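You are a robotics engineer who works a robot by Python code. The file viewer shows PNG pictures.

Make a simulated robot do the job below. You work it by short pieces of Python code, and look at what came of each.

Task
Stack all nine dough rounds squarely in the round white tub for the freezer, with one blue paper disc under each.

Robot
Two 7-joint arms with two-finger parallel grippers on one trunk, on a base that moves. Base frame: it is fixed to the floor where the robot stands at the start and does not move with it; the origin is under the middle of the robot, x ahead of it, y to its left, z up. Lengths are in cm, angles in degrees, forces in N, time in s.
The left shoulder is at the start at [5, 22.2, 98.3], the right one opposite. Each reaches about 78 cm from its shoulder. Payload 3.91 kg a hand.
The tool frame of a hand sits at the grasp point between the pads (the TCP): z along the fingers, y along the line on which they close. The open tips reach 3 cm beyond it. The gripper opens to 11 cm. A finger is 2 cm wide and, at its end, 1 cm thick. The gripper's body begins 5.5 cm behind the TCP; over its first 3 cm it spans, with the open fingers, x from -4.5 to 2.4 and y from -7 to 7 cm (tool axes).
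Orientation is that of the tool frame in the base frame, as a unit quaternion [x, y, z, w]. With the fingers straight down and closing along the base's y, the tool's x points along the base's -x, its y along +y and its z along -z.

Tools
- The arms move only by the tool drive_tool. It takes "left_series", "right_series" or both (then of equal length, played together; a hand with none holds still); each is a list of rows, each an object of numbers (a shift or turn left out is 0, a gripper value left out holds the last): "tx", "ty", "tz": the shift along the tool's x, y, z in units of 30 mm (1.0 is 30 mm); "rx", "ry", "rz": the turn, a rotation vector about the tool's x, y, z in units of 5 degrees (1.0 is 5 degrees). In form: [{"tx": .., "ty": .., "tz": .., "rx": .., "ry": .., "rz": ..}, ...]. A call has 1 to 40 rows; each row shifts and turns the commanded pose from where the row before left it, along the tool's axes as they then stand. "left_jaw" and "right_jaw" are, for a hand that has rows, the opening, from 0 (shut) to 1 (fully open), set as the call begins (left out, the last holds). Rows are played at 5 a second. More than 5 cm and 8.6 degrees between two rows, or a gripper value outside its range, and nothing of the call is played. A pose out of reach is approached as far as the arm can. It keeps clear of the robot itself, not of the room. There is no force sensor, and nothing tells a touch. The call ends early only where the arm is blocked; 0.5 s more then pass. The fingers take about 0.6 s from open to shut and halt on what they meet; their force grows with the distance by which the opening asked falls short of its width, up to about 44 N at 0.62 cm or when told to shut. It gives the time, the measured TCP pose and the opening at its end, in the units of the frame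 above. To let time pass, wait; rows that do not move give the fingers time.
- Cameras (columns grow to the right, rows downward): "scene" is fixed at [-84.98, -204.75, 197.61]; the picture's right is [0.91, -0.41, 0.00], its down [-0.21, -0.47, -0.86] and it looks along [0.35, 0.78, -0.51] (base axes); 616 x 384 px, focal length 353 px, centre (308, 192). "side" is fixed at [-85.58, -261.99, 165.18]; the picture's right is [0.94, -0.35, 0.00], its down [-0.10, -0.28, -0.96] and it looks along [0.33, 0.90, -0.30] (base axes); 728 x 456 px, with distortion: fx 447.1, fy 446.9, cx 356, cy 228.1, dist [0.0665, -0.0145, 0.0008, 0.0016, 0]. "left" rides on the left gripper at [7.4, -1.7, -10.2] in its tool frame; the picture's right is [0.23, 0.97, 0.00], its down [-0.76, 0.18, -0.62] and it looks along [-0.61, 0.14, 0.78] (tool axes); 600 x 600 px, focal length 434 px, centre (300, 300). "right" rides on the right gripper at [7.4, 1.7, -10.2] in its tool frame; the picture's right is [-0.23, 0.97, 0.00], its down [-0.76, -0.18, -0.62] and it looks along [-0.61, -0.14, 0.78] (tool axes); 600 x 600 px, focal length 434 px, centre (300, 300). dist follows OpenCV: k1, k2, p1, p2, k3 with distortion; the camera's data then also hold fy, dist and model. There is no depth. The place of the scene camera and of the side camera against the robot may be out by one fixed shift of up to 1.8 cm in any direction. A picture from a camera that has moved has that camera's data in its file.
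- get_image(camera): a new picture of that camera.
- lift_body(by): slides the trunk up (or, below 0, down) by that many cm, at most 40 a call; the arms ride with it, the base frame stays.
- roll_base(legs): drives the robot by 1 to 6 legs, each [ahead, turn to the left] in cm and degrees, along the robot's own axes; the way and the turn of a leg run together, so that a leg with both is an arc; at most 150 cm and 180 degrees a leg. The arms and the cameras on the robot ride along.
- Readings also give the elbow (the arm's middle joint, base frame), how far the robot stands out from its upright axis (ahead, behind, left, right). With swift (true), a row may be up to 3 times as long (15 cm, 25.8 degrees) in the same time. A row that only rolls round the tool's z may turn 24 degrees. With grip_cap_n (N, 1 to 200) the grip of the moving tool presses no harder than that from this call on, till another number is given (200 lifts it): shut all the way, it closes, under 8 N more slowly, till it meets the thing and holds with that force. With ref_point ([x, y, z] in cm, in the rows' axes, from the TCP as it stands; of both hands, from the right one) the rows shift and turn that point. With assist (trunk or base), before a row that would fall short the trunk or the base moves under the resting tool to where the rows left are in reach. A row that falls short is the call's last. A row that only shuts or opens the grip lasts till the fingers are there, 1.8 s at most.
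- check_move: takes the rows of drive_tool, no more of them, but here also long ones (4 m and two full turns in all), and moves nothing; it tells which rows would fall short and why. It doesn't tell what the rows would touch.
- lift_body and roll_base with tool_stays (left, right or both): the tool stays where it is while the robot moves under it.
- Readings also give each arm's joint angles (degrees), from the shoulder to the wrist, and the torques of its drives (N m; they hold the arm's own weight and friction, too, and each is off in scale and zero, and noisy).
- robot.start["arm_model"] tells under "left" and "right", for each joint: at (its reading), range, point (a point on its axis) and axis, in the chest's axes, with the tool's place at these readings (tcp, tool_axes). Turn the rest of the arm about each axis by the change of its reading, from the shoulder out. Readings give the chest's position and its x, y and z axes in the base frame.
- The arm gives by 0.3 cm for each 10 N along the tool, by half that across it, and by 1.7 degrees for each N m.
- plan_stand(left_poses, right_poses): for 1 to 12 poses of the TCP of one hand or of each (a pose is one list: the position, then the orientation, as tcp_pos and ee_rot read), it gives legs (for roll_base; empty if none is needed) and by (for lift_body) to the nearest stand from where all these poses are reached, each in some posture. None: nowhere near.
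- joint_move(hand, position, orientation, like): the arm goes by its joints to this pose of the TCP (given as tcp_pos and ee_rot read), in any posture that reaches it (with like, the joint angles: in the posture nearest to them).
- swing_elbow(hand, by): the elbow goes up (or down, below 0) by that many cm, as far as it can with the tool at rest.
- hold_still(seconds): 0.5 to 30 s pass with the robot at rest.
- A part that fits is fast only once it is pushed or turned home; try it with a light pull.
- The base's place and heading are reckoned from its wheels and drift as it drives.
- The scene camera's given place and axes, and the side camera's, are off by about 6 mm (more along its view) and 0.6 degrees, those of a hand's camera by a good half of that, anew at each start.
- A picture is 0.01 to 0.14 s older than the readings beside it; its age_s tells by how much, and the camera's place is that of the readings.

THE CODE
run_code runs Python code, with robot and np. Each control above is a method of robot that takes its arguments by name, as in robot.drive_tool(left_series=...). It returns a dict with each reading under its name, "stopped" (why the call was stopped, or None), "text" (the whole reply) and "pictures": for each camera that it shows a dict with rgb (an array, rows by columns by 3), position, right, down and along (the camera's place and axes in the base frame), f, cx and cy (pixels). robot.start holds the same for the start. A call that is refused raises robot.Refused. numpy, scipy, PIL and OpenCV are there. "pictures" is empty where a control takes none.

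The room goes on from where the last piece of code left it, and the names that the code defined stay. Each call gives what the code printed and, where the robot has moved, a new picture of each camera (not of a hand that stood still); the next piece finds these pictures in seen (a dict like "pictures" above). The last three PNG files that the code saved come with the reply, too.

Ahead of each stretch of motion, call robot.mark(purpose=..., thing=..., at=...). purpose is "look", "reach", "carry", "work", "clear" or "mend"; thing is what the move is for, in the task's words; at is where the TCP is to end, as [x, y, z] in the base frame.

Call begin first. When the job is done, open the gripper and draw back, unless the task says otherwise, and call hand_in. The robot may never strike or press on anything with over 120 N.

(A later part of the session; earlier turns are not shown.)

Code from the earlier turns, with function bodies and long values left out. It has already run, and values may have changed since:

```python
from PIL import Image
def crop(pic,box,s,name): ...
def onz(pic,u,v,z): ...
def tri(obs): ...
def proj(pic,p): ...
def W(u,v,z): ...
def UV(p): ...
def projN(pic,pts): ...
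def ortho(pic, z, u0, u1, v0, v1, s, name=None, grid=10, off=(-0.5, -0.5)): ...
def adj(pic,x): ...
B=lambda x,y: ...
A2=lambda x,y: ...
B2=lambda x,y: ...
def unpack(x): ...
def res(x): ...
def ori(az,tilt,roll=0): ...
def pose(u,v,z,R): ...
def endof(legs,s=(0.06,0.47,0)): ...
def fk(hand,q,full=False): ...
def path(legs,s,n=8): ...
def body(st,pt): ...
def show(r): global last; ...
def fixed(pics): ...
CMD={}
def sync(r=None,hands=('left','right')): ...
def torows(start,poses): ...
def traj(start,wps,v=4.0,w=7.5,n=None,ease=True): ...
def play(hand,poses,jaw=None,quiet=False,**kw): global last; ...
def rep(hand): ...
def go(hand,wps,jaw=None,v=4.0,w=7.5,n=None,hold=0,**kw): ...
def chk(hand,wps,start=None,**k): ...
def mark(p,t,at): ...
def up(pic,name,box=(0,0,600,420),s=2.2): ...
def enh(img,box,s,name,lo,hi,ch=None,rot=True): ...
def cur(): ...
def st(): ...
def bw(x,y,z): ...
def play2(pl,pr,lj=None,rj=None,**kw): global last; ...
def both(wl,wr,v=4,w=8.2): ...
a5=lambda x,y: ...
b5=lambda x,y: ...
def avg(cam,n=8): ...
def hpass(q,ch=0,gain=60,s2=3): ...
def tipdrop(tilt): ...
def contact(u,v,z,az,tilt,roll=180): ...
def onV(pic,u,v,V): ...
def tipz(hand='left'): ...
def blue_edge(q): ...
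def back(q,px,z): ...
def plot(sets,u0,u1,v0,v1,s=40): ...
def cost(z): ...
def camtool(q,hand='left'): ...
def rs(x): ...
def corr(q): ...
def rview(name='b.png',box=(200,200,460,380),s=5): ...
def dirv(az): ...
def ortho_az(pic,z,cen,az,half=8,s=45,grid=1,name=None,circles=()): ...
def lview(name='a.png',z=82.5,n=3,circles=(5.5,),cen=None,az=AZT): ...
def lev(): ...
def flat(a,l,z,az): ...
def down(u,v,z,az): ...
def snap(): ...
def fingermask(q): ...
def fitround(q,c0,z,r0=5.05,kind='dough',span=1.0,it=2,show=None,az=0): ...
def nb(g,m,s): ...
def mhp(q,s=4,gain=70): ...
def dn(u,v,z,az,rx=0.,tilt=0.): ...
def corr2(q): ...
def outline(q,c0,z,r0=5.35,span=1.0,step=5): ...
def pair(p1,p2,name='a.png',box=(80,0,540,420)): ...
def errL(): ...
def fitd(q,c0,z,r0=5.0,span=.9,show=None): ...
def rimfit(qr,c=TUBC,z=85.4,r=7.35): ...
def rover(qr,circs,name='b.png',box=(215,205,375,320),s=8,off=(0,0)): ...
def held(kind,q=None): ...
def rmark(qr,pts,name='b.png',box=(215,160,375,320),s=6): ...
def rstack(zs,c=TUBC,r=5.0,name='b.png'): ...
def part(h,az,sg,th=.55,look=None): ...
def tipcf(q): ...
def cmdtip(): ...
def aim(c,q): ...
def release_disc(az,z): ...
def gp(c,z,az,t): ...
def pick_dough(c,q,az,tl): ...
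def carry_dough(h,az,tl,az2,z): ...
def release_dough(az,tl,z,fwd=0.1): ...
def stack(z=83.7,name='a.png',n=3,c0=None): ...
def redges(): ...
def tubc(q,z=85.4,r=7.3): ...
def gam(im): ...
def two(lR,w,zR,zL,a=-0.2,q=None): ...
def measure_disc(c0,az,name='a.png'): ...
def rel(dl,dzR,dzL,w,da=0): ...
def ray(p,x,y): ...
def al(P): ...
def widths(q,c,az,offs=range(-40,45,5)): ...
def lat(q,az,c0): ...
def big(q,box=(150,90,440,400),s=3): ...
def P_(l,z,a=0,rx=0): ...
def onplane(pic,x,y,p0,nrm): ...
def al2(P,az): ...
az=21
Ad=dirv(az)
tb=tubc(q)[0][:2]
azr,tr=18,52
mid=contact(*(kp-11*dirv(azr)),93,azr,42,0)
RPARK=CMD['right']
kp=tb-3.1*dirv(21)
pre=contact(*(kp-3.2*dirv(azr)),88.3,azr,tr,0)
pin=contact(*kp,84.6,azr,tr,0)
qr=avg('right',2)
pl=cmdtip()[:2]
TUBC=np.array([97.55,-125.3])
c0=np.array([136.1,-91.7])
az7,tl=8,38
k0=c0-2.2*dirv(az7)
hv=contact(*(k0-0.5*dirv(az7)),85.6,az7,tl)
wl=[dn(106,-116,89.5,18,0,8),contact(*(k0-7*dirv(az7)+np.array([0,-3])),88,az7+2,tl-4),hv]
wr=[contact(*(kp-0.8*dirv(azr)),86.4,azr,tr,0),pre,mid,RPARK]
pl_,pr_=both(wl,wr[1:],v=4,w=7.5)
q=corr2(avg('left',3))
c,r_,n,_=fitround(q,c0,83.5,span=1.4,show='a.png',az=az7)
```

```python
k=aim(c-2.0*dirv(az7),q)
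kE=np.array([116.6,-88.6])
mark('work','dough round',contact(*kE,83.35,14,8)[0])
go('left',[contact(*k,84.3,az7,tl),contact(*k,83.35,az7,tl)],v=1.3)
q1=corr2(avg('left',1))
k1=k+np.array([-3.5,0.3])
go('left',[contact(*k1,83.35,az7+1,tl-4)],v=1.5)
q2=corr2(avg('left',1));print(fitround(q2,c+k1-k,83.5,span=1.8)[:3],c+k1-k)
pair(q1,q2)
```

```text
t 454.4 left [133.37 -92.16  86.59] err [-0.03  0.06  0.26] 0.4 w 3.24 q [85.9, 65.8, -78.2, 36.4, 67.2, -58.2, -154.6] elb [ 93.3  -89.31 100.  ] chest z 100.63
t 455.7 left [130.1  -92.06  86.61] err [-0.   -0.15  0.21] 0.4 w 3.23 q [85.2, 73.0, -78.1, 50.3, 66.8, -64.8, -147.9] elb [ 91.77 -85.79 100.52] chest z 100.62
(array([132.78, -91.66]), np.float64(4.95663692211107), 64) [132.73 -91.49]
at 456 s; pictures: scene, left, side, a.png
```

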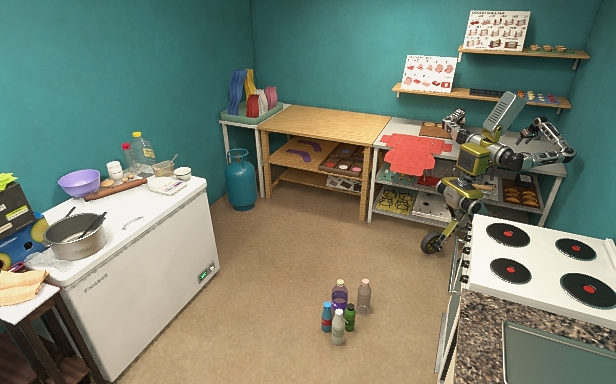

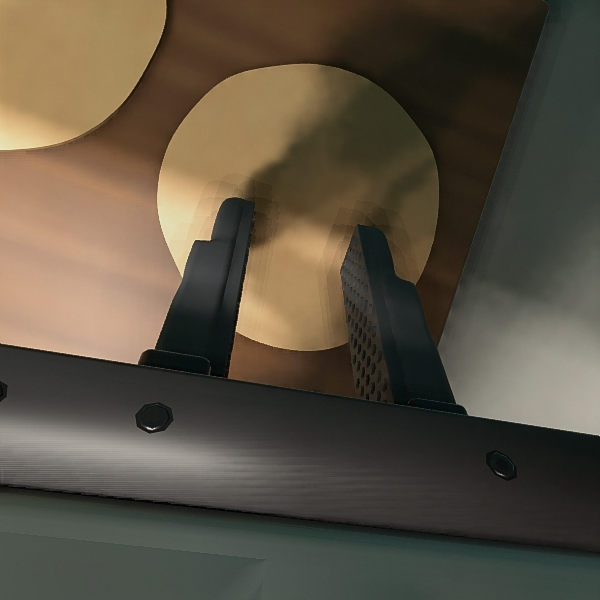

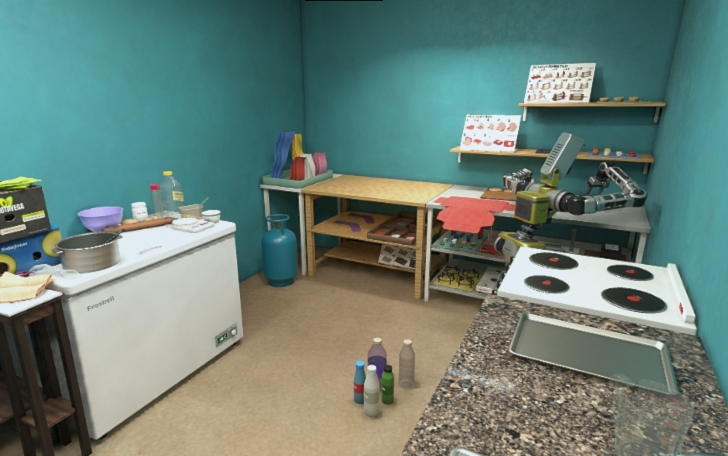

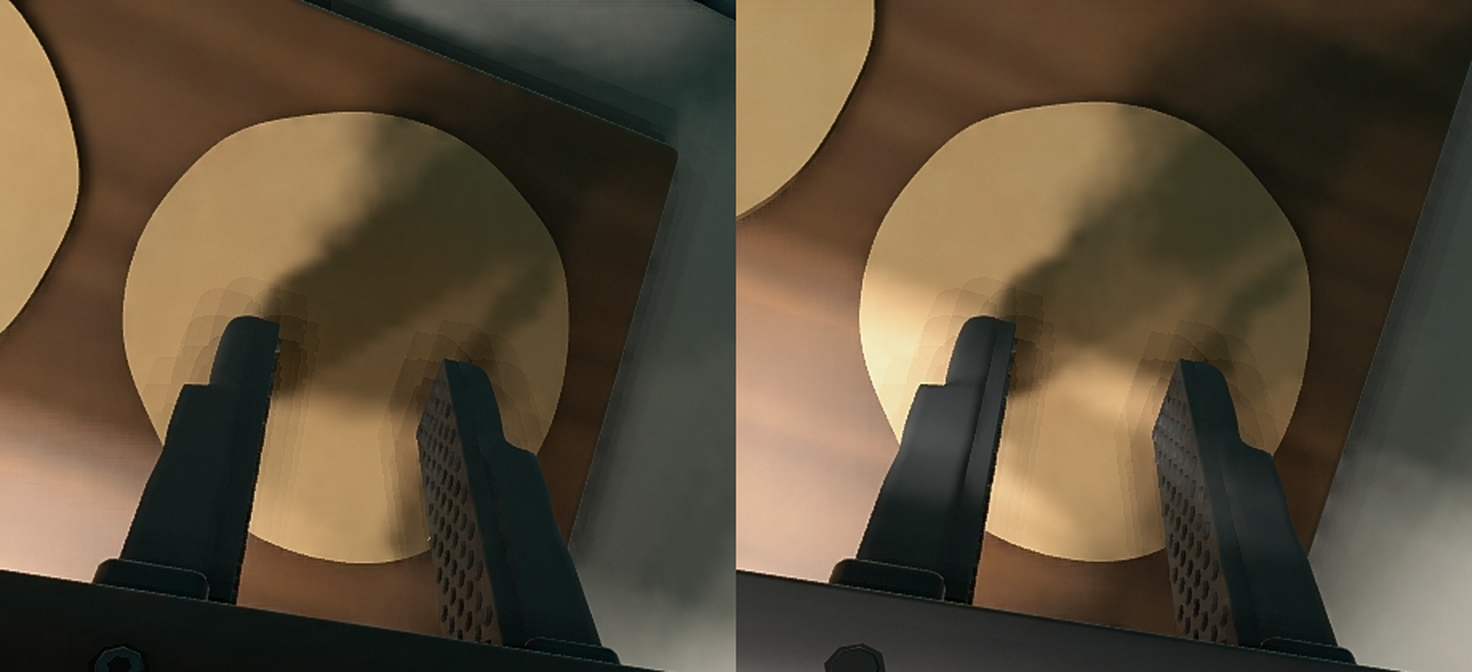

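```python
go('left',[contact(*((k1+kE)/2),83.33,12,22),contact(*kE,83.33,16,8)],v=2.5,quiet=True)
az=18;c0=kE+2.0*dirv(16)
mark('reach','dough round',dn(*c0,83.2,az)[0])
go('left',[contact(*kE,84.4,16,7)],n=1,quiet=True)
go('left',[dn(*c0,85.6,az)],jaw=1.0,n=2)
q=corr2(avg('left',2));c,r_,n,_=fitround(q,c0,83.5,span=1.4,show='a.png',az=az);print(c,r_,n,tipcf(q))
```

```text
t 459.1 left [118.41 -88.02  88.74] err [-0.11  0.03  0.14] 0.4 w 10.96 q [89.9, 77.5, -71.4, 49.1, 77.6, -104.3, -149.0] elb [ 90.94 -83.48 101.12] chest z 100.62
[118.19 -88.2 ] 4.928688276404596 90 [118.17 -87.95  85.72]
at 459 s; pictures: scene, left, side, a.png
```

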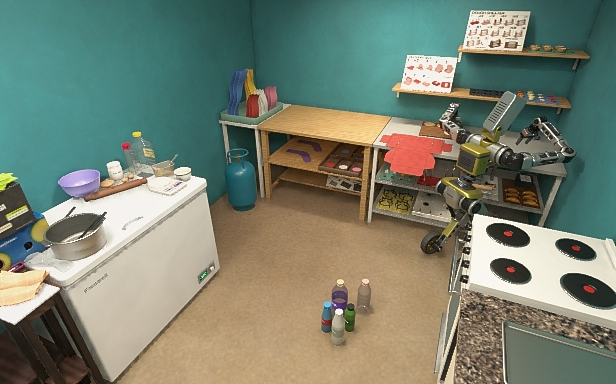

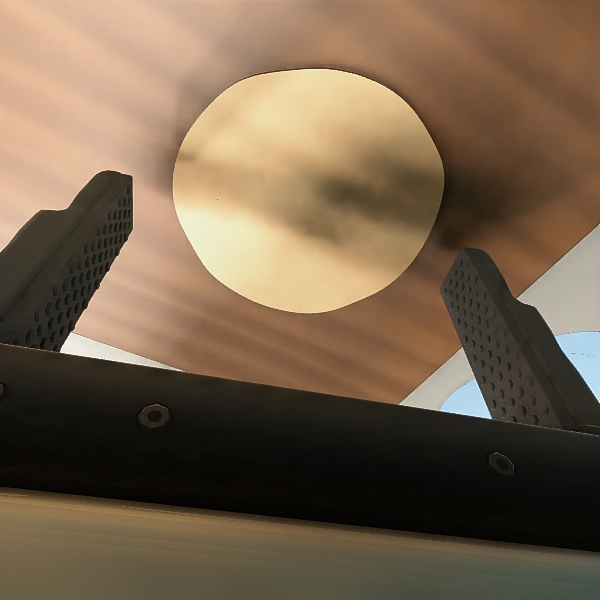

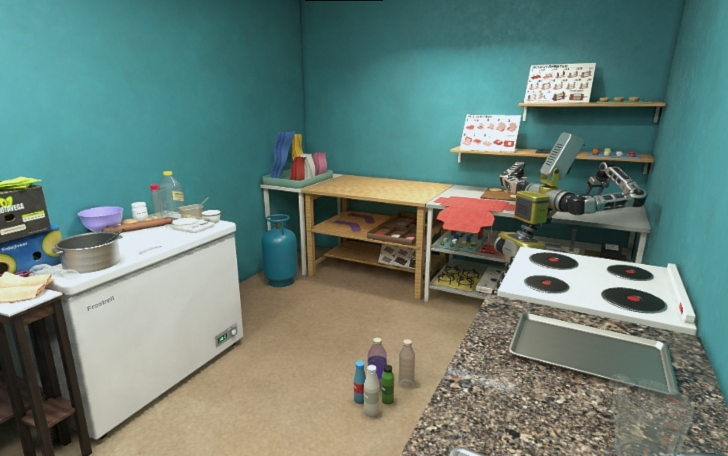

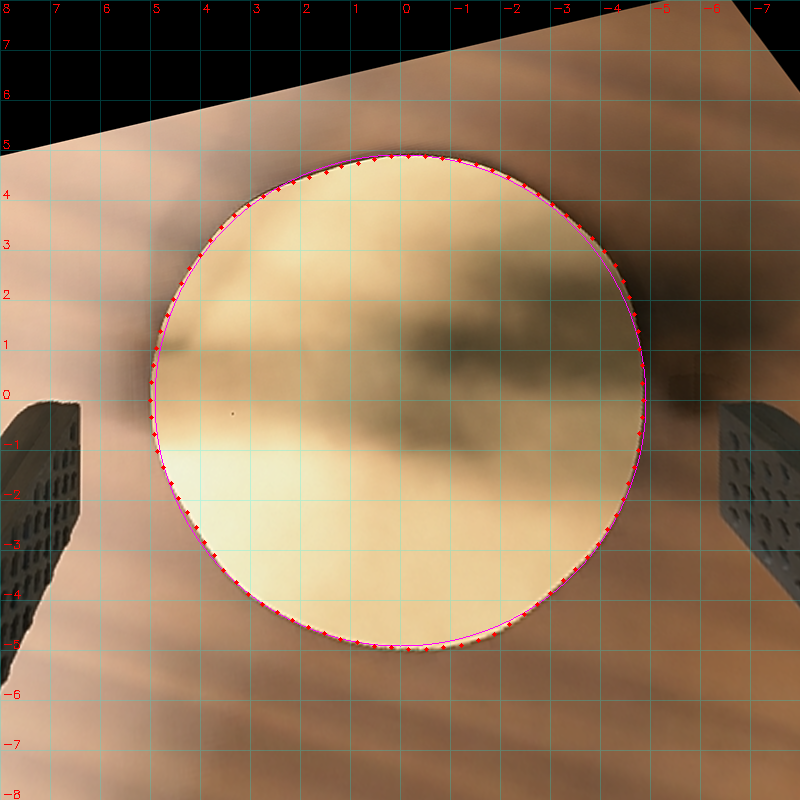

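```python
h=aim(c,q);g=dn(*h,83.2,az)
go('left',[dn(*h,84.2,az),g],v=1.6);print('lev',lev())
p1=avg('left',1)
go('left',[g],jaw=0.62,n=1,quiet=True)
p2=avg('left',1);pair(p1,p2)
```

```text
t 459.9 left [118.54 -88.27  86.36] err [0.   0.03 0.16] 0.3 w 10.96 q [85.7, 78.2, -71.8, 50.3, 80.5, -100.4, -148.1] elb [ 90.67 -83.   100.93] chest z 100.63
lev 0.08
at 461 s; pictures: scene, left, side, a.png
```

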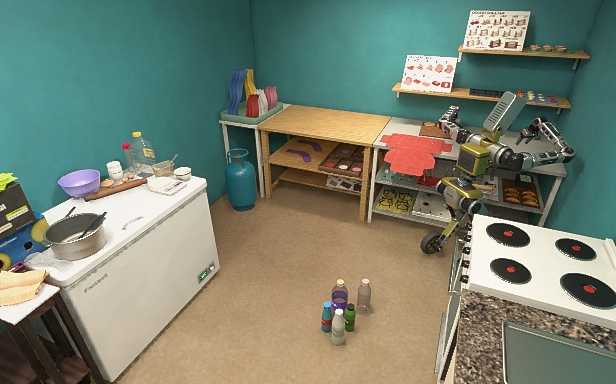

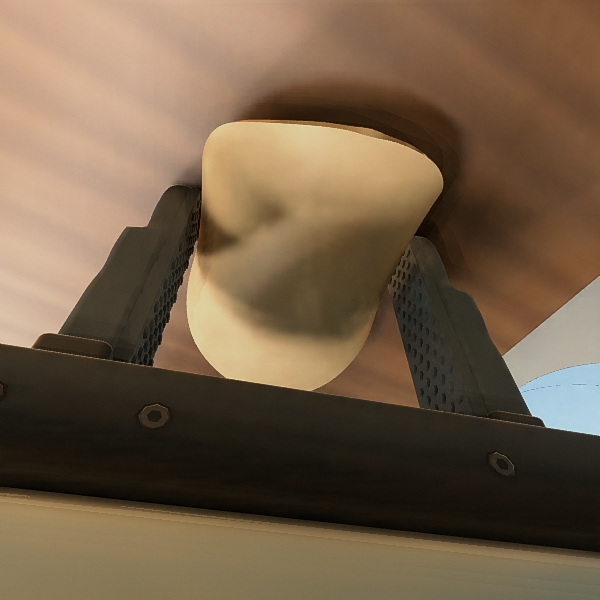

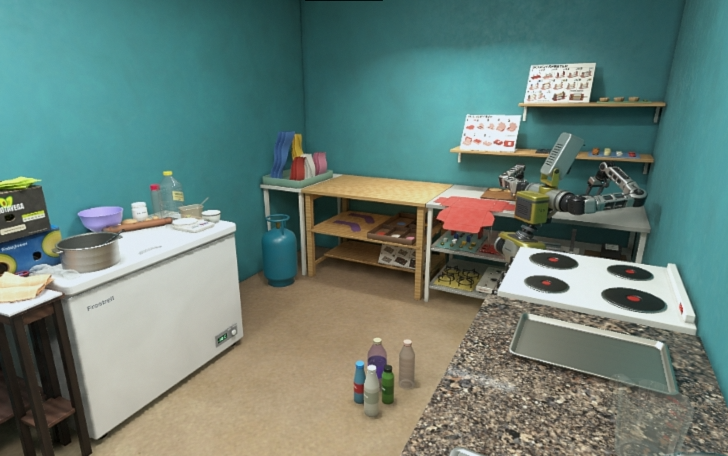

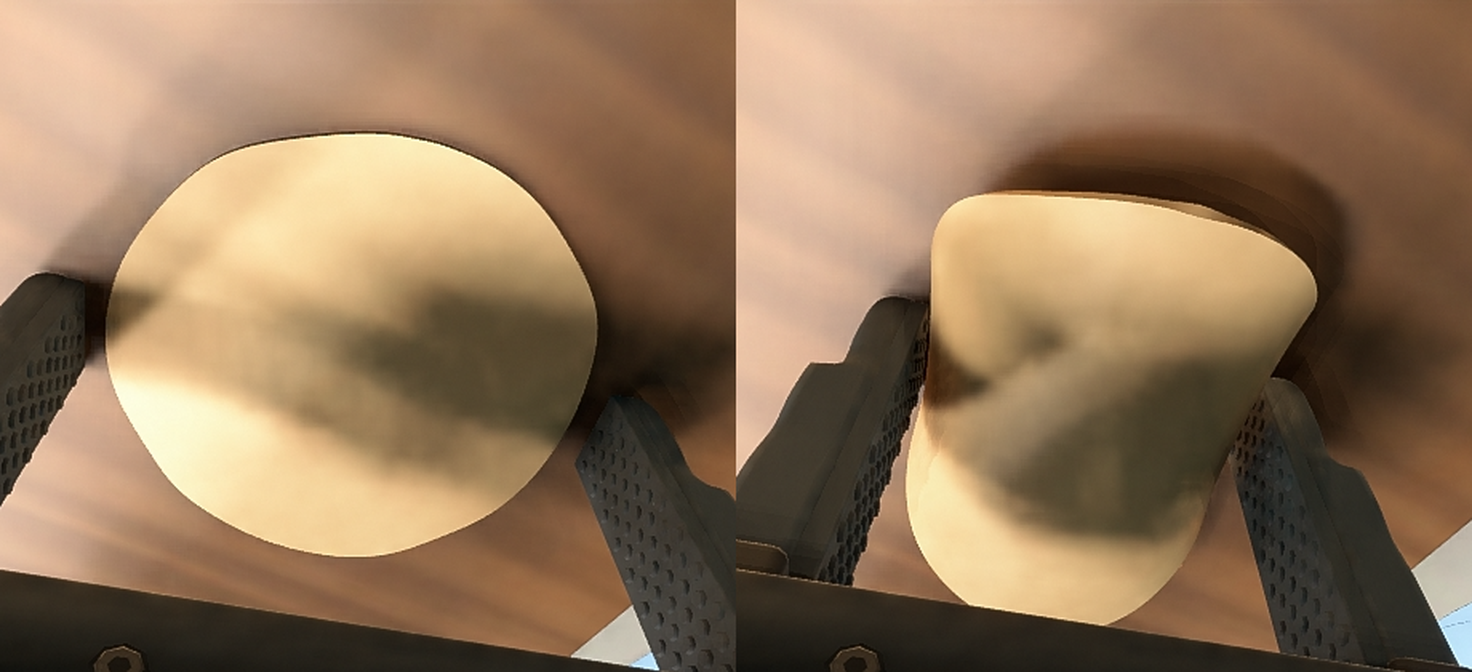

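```python
def carry_side(h,az,zr,az2=108):
    tg=TUBC+np.array([0.05,0.05]);d=(tg-h)/np.linalg.norm(tg-h)
    mark('carry','dough round',dn(*tg,zr,az2)[0])
    go('left',[dn(*h,85,az),dn(*(h+5*d),88.6,az+10),dn(*(tg-6*d),zr+1.0,az2-8),dn(*tg,zr,az2)],v=3.2)
    q=corr2(avg('left',3));t=tipcf(q);tb=tubc(q);print(t,tb)
    qr=avg('right',4)
    Image.fromarray(qr['rgb'][180:370,200:400]).rotate(180).resize((1200,1140),Image.LANCZOS).save('b.png')
    return q,t,tb,qr
go('left',[g],jaw=0.18,n=1,hold=1)
p1=avg('left',1)
az2=108
q,t,tb,qr=carry_side(h,az,88.0,az2)
pair(p1,q)
```

```text
t 463.1 left [118.53 -88.26  86.35] err [-0.01  0.04  0.15] 0.3 w 1.89 q [85.6, 78.6, -71.8, 51.0, 80.5, -100.2, -147.8] elb [ 90.53 -83.21 100.66] chest z 100.62
t 466.8 left [  97.69 -125.38   91.13] err [ 0.09 -0.13  0.13] 0.1 w 1.95 q [92.8, 48.8, -75.6, 93.7, 93.0, -106.2, 16.6] elb [ 94.77 -97.88 101.93] chest z 100.54
[  97.5  -125.45   88.26] (array([  97.43, -125.51,    7.34]), 60)
at 467 s; pictures: scene, left, side, b.png, a.png
```

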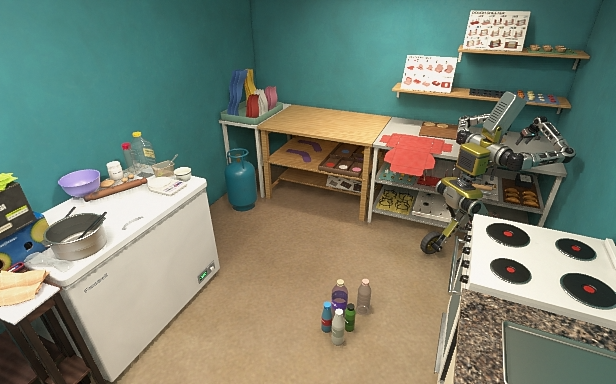

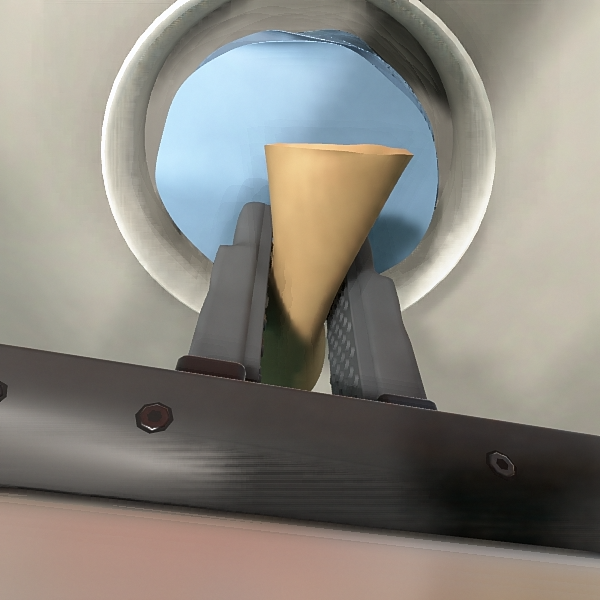

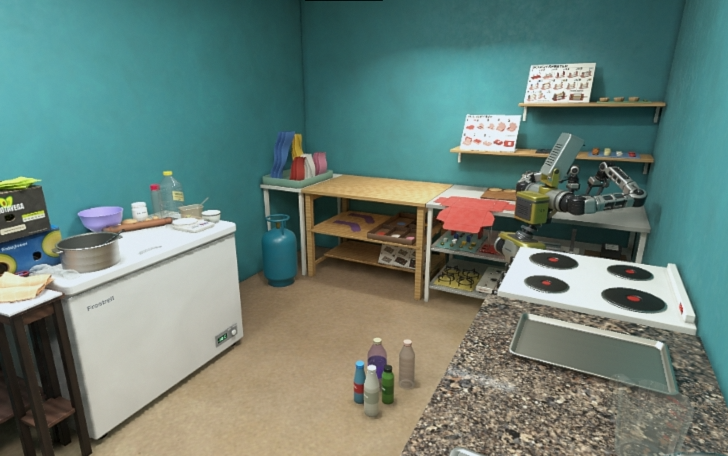

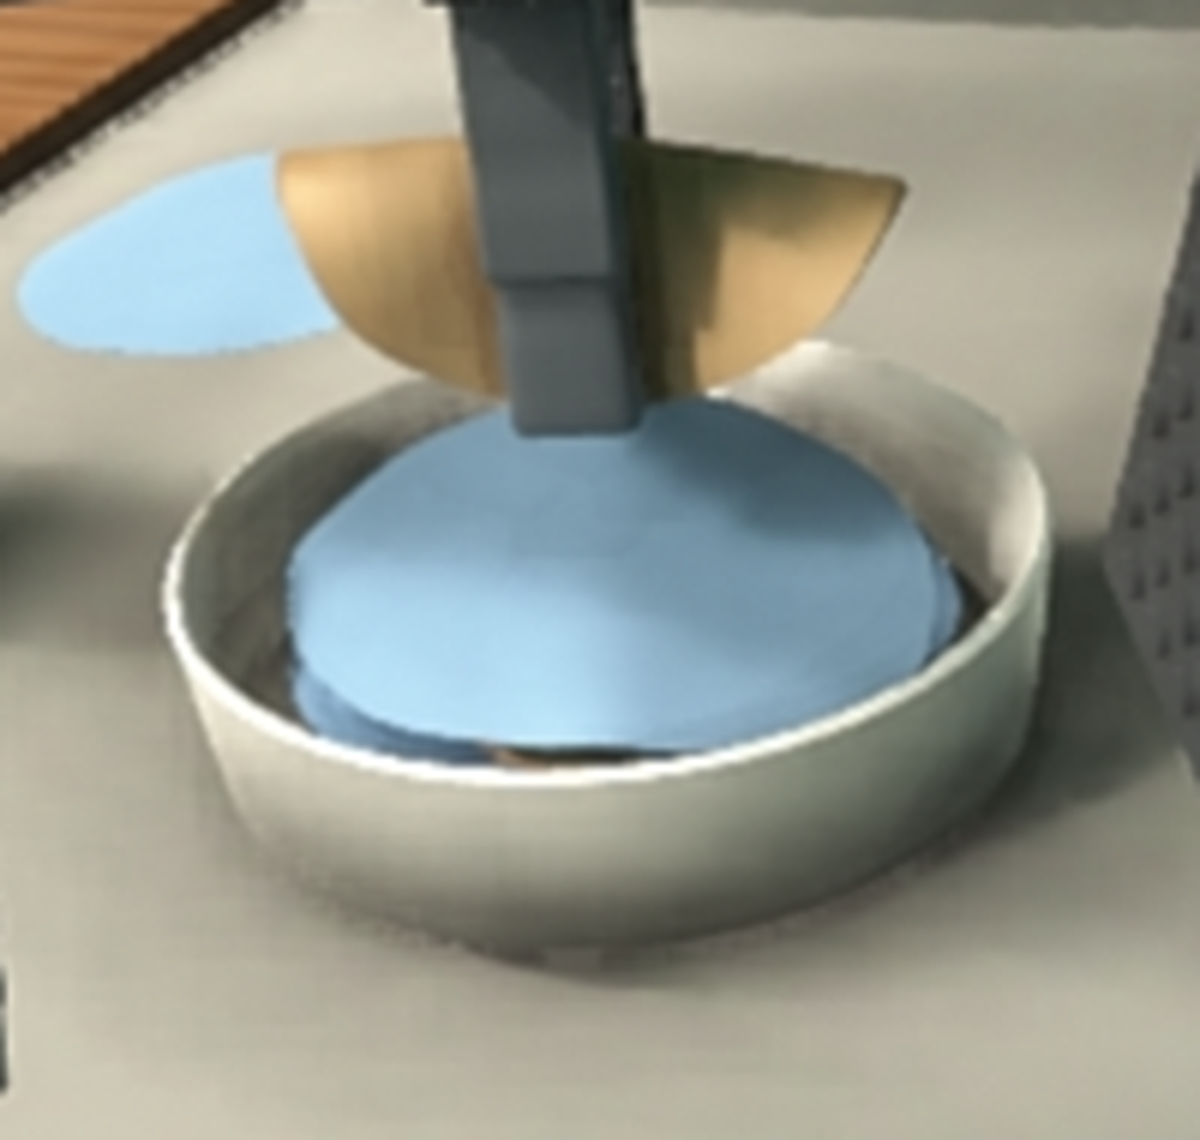

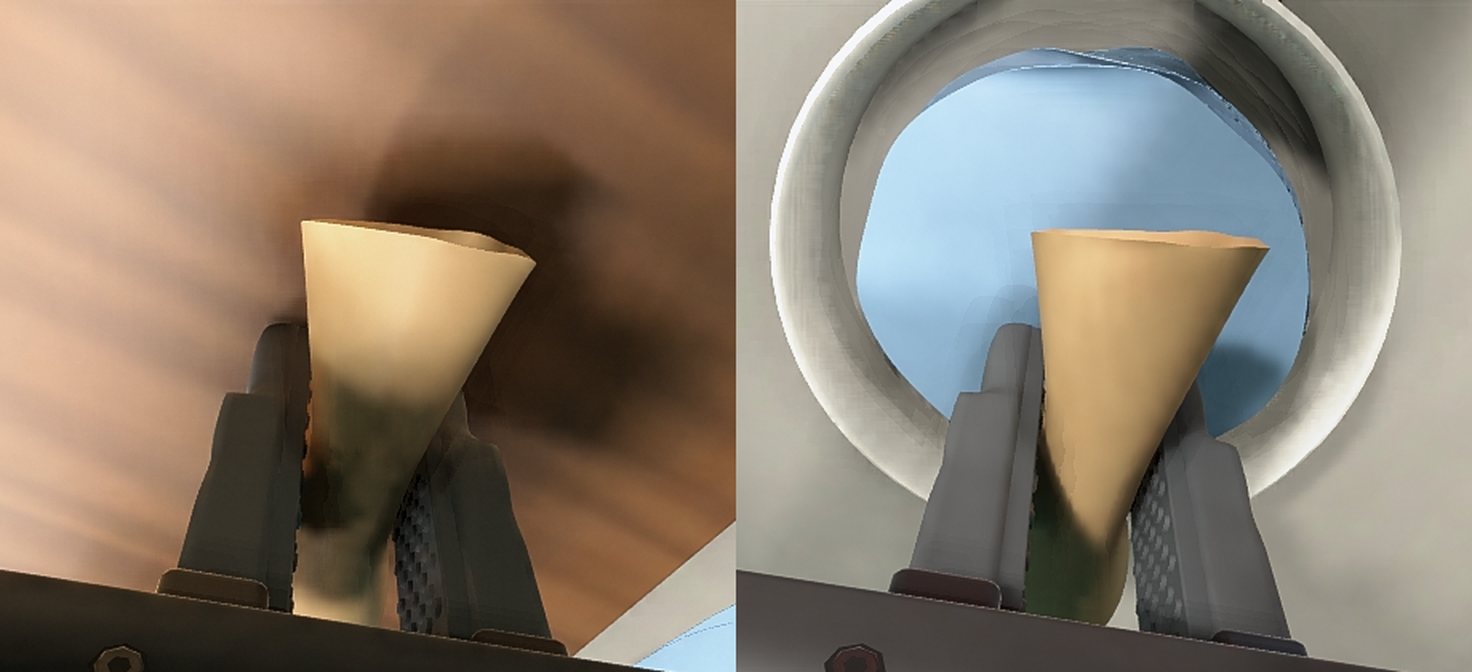

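```python
def side(pts):
    for nm,(X,Y) in pts.items():
        off=2.1 if nm.startswith('tip') else 1.0 if nm=='bottom' else 0
        P=onplane(qr,400-X/6,370-Y/6-1.3,t[:2]+off*dirv(az2+90),dirv(az2+90));print(nm,al2(P,az2))
    print('tips',al2(W(*t),az2))
side(dict(left=(277,160),right=(908,184),tipL=(512,432),tipR=(640,430)))
for xy in((265,145),(413,154),(340,146)): print(al2(onz(q,*xy,91.3),az2))
```

```text
left [ 4.74 -0.09 92.38]
right [-5.18 -0.09 91.48]
tipL [ 1.08  2.01 88.48]
tipR [-0.94  2.01 88.44]
tips [ 0.03 -0.09 88.26]
[ 3.94  1.66 91.3 ]
[ 4.5  -1.58 91.3 ]
[ 4.29  0.05 91.3 ]
at 467 s; pictures: none, as the robot has not moved
```

```python
g=CMD['left']
go('left',[g],jaw=1.0,n=1,hold=1)
q,cd=stack(84.9);tb=tubc(q);print(tb,(cd-tb[0][:2]));rstack((84.6,85.1),c=TUBC)
```

```text
t 467.9 left [  97.67 -125.39   91.13] err [ 0.07 -0.14  0.13] 0.2 w 11.01 q [92.7, 48.8, -75.6, 93.7, 93.0, -106.2, 16.6] elb [ 94.77 -97.88 101.93] chest z 100.54
tips [  97.48 -125.46   88.24] dough [1.04 0.62] 4.87 46 paper [-0.09  0.15] 5.35 57
(array([  97.42, -125.5 ,    7.33]), 75) [1.17 0.81]
at 468 s; pictures: scene, left, side, a.png, b.png
```

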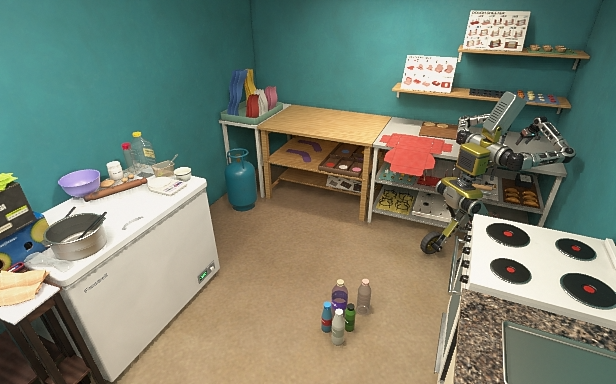

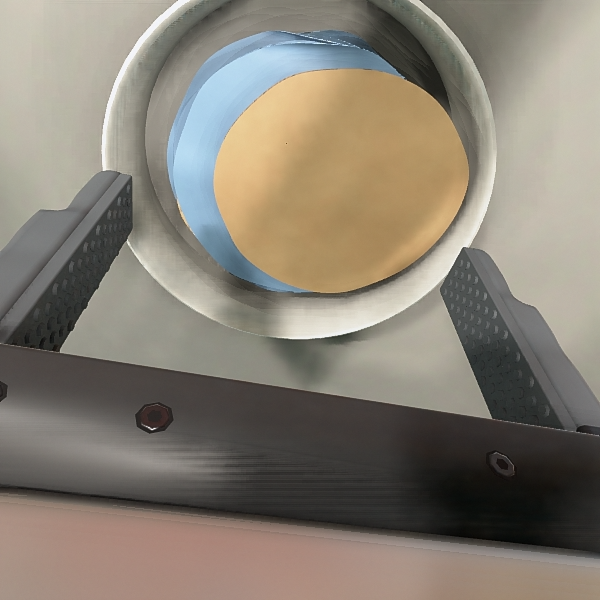

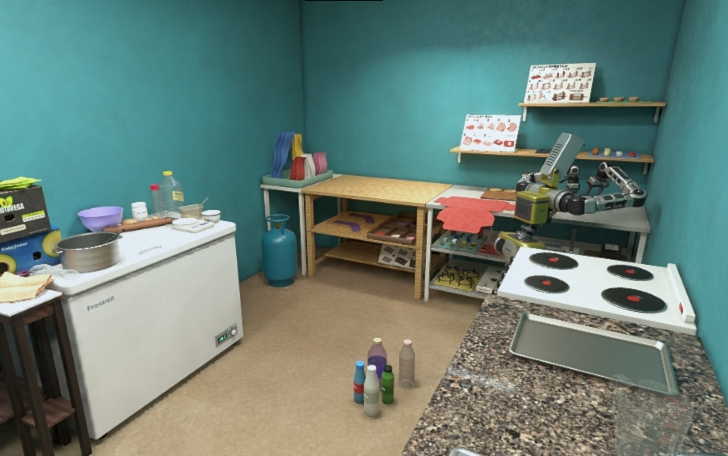

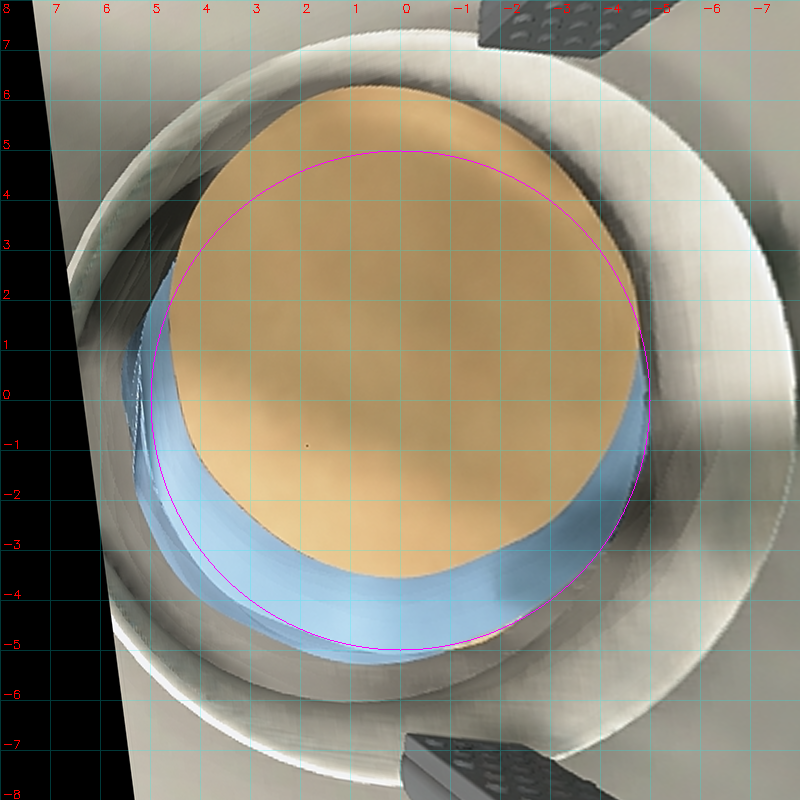

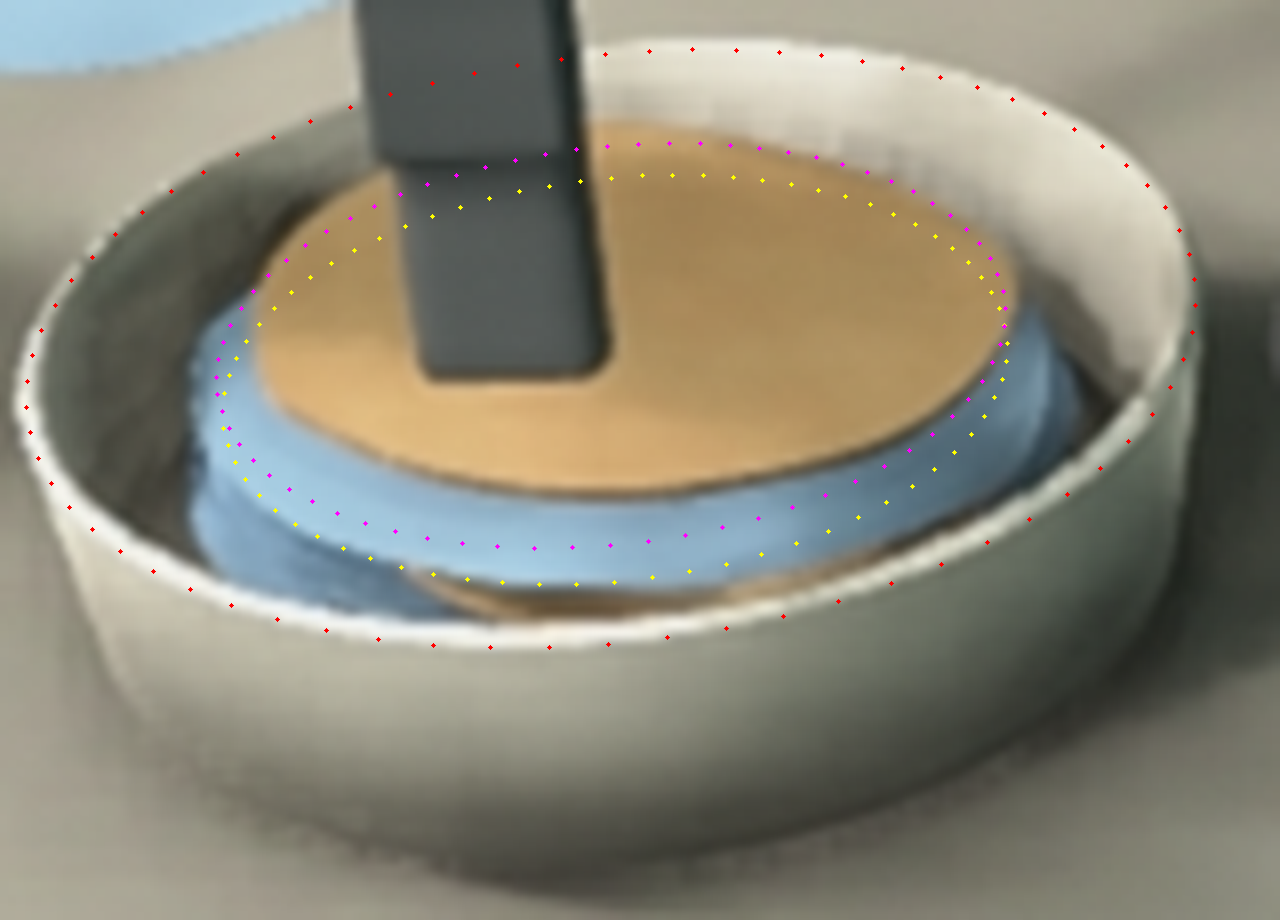

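```python
A24=dirv(24);L24=dirv(114);tbc=tb[0][:2]
e=(tipcf(q)-cmdtip())[:2]
def Q_(a,l,z,az=108): return dn(*(tbc+a*A24+l*L24-e),z,az)
mark('mend','dough round',Q_(-0.3,0,84.3)[0])
go('left',[Q_(1.2,0,85.6),Q_(1.2,0,84.35)],jaw=0.14,n=4)
qa=corr2(avg('left',2));print(tipcf(qa))
go('left',[Q_(0.4,0,84.3)],n=3)
qb=corr2(avg('left',2));print(tipcf(qb),tubc(qb))
Image.fromarray(np.hstack([ortho_az(x,84.7,tbc,24,8,45,circles=(5.0,)) for x in (qa,qb)])).save('a.png')
rstack((84.6,85.1),c=TUBC)
```

```text
t 469.1 left [  98.63 -124.82   87.42] err [ 0.   -0.03  0.07] 0.1 w 1.55 q [88.6, 50.9, -76.7, 94.6, 90.1, -102.1, 14.6] elb [ 94.87 -96.82 100.43] chest z 100.54
[  98.44 -124.77   84.52]
t 469.9 left [  97.89 -125.18   87.57] err [-0.01 -0.06  0.27] 0.1 w 1.55 q [88.4, 50.4, -76.6, 95.7, 90.2, -102.2, 16.2] elb [ 94.79 -96.99 100.1 ] chest z 100.54
[  97.72 -125.15   84.46] (array([  97.4 , -125.39,    7.24]), 60)
at 470 s; pictures: scene, left, side, a.png, b.png
```

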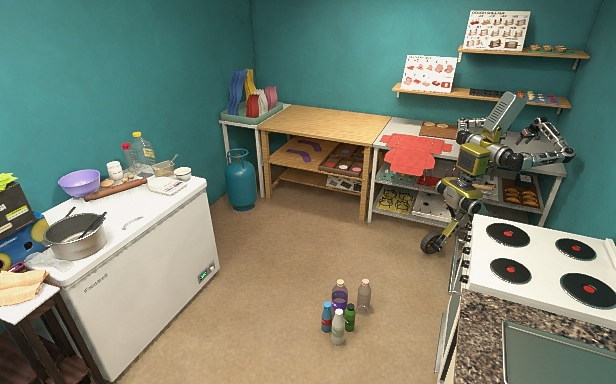

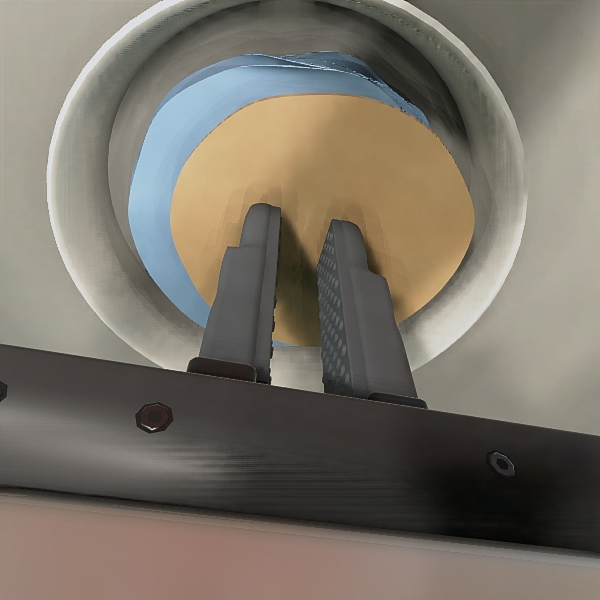

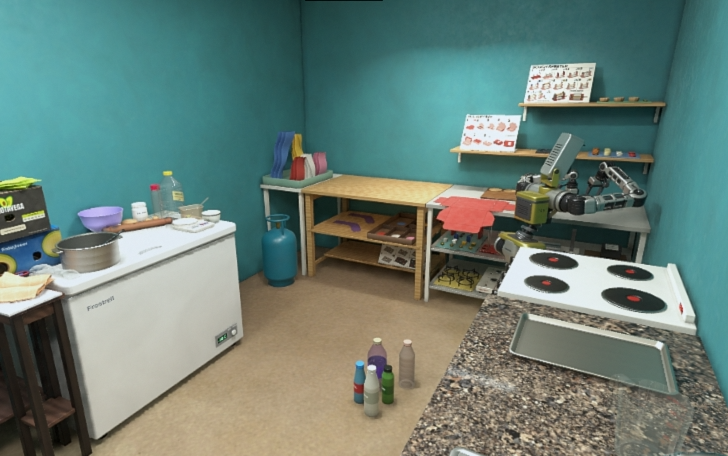

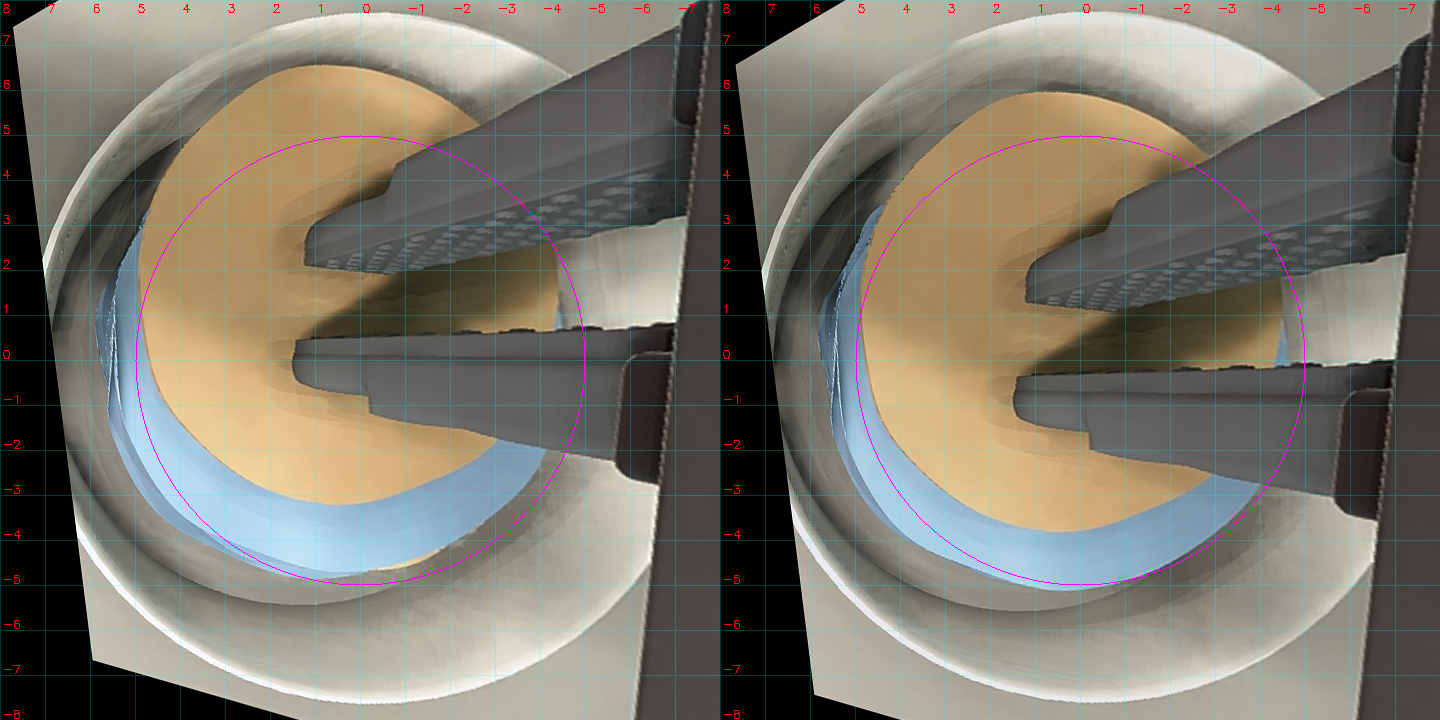

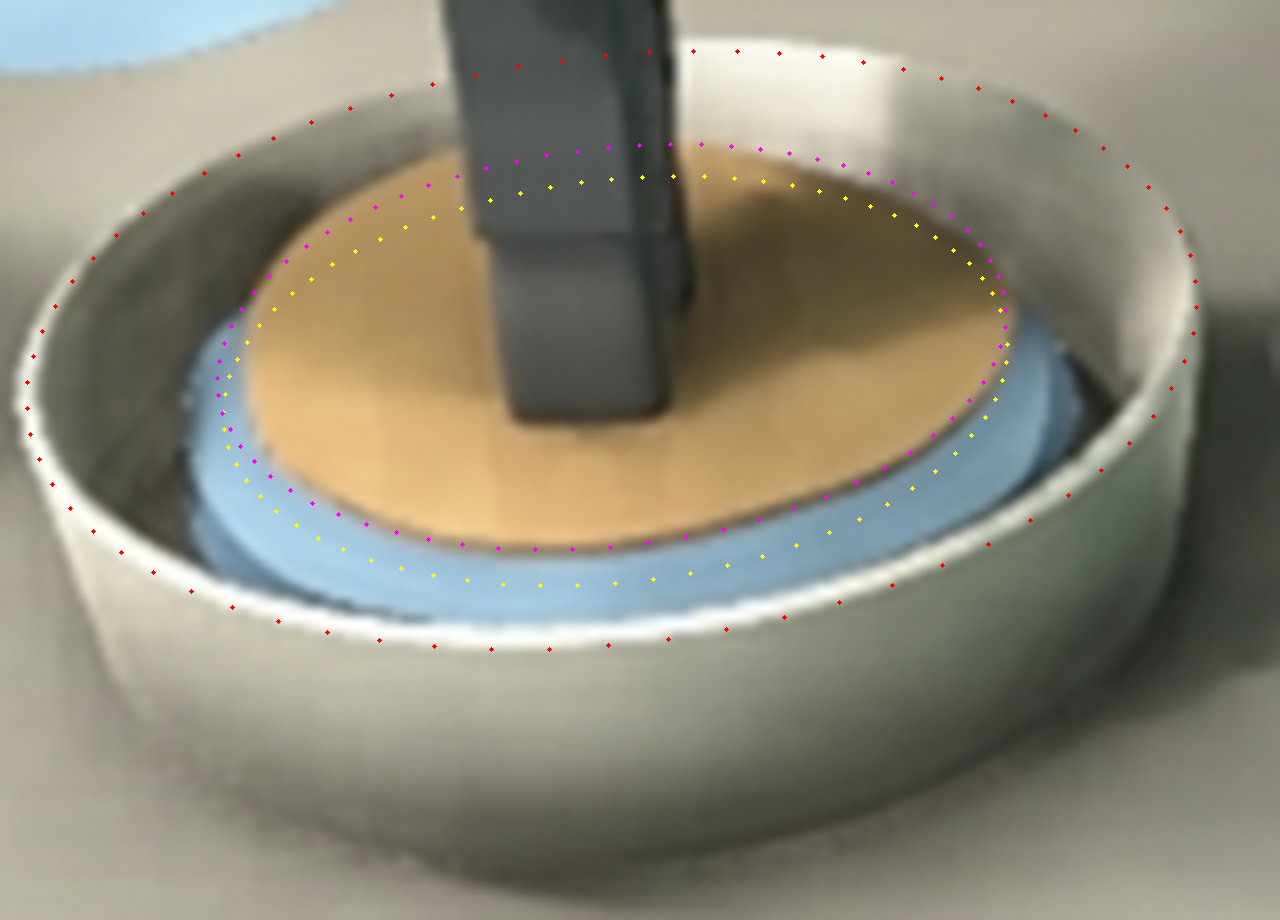

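```python
go('left',[Q_(-0.35,-0.1,84.3)],n=3)
qa=qb;qb=corr2(avg('left',2));print(tipcf(qb),tubc(qb))
Image.fromarray(np.hstack([ortho_az(x,84.6,tbc,24,8,45,circles=(5.0,)) for x in (qa,qb)])).save('a.png')
rstack((84.6,85.1),c=TUBC)
```

```text
t 470.8 left [  97.22 -125.57   87.53] err [-0.03 -0.05  0.23] 0.1 w 1.55 q [88.4, 49.6, -76.5, 96.3, 90.3, -102.2, 17.5] elb [ 94.88 -97.72 100.26] chest z 100.54
[  97.03 -125.59   84.55] (array([  97.41, -125.43,    7.28]), 60)
at 471 s; pictures: scene, left, side, a.png, b.png
```

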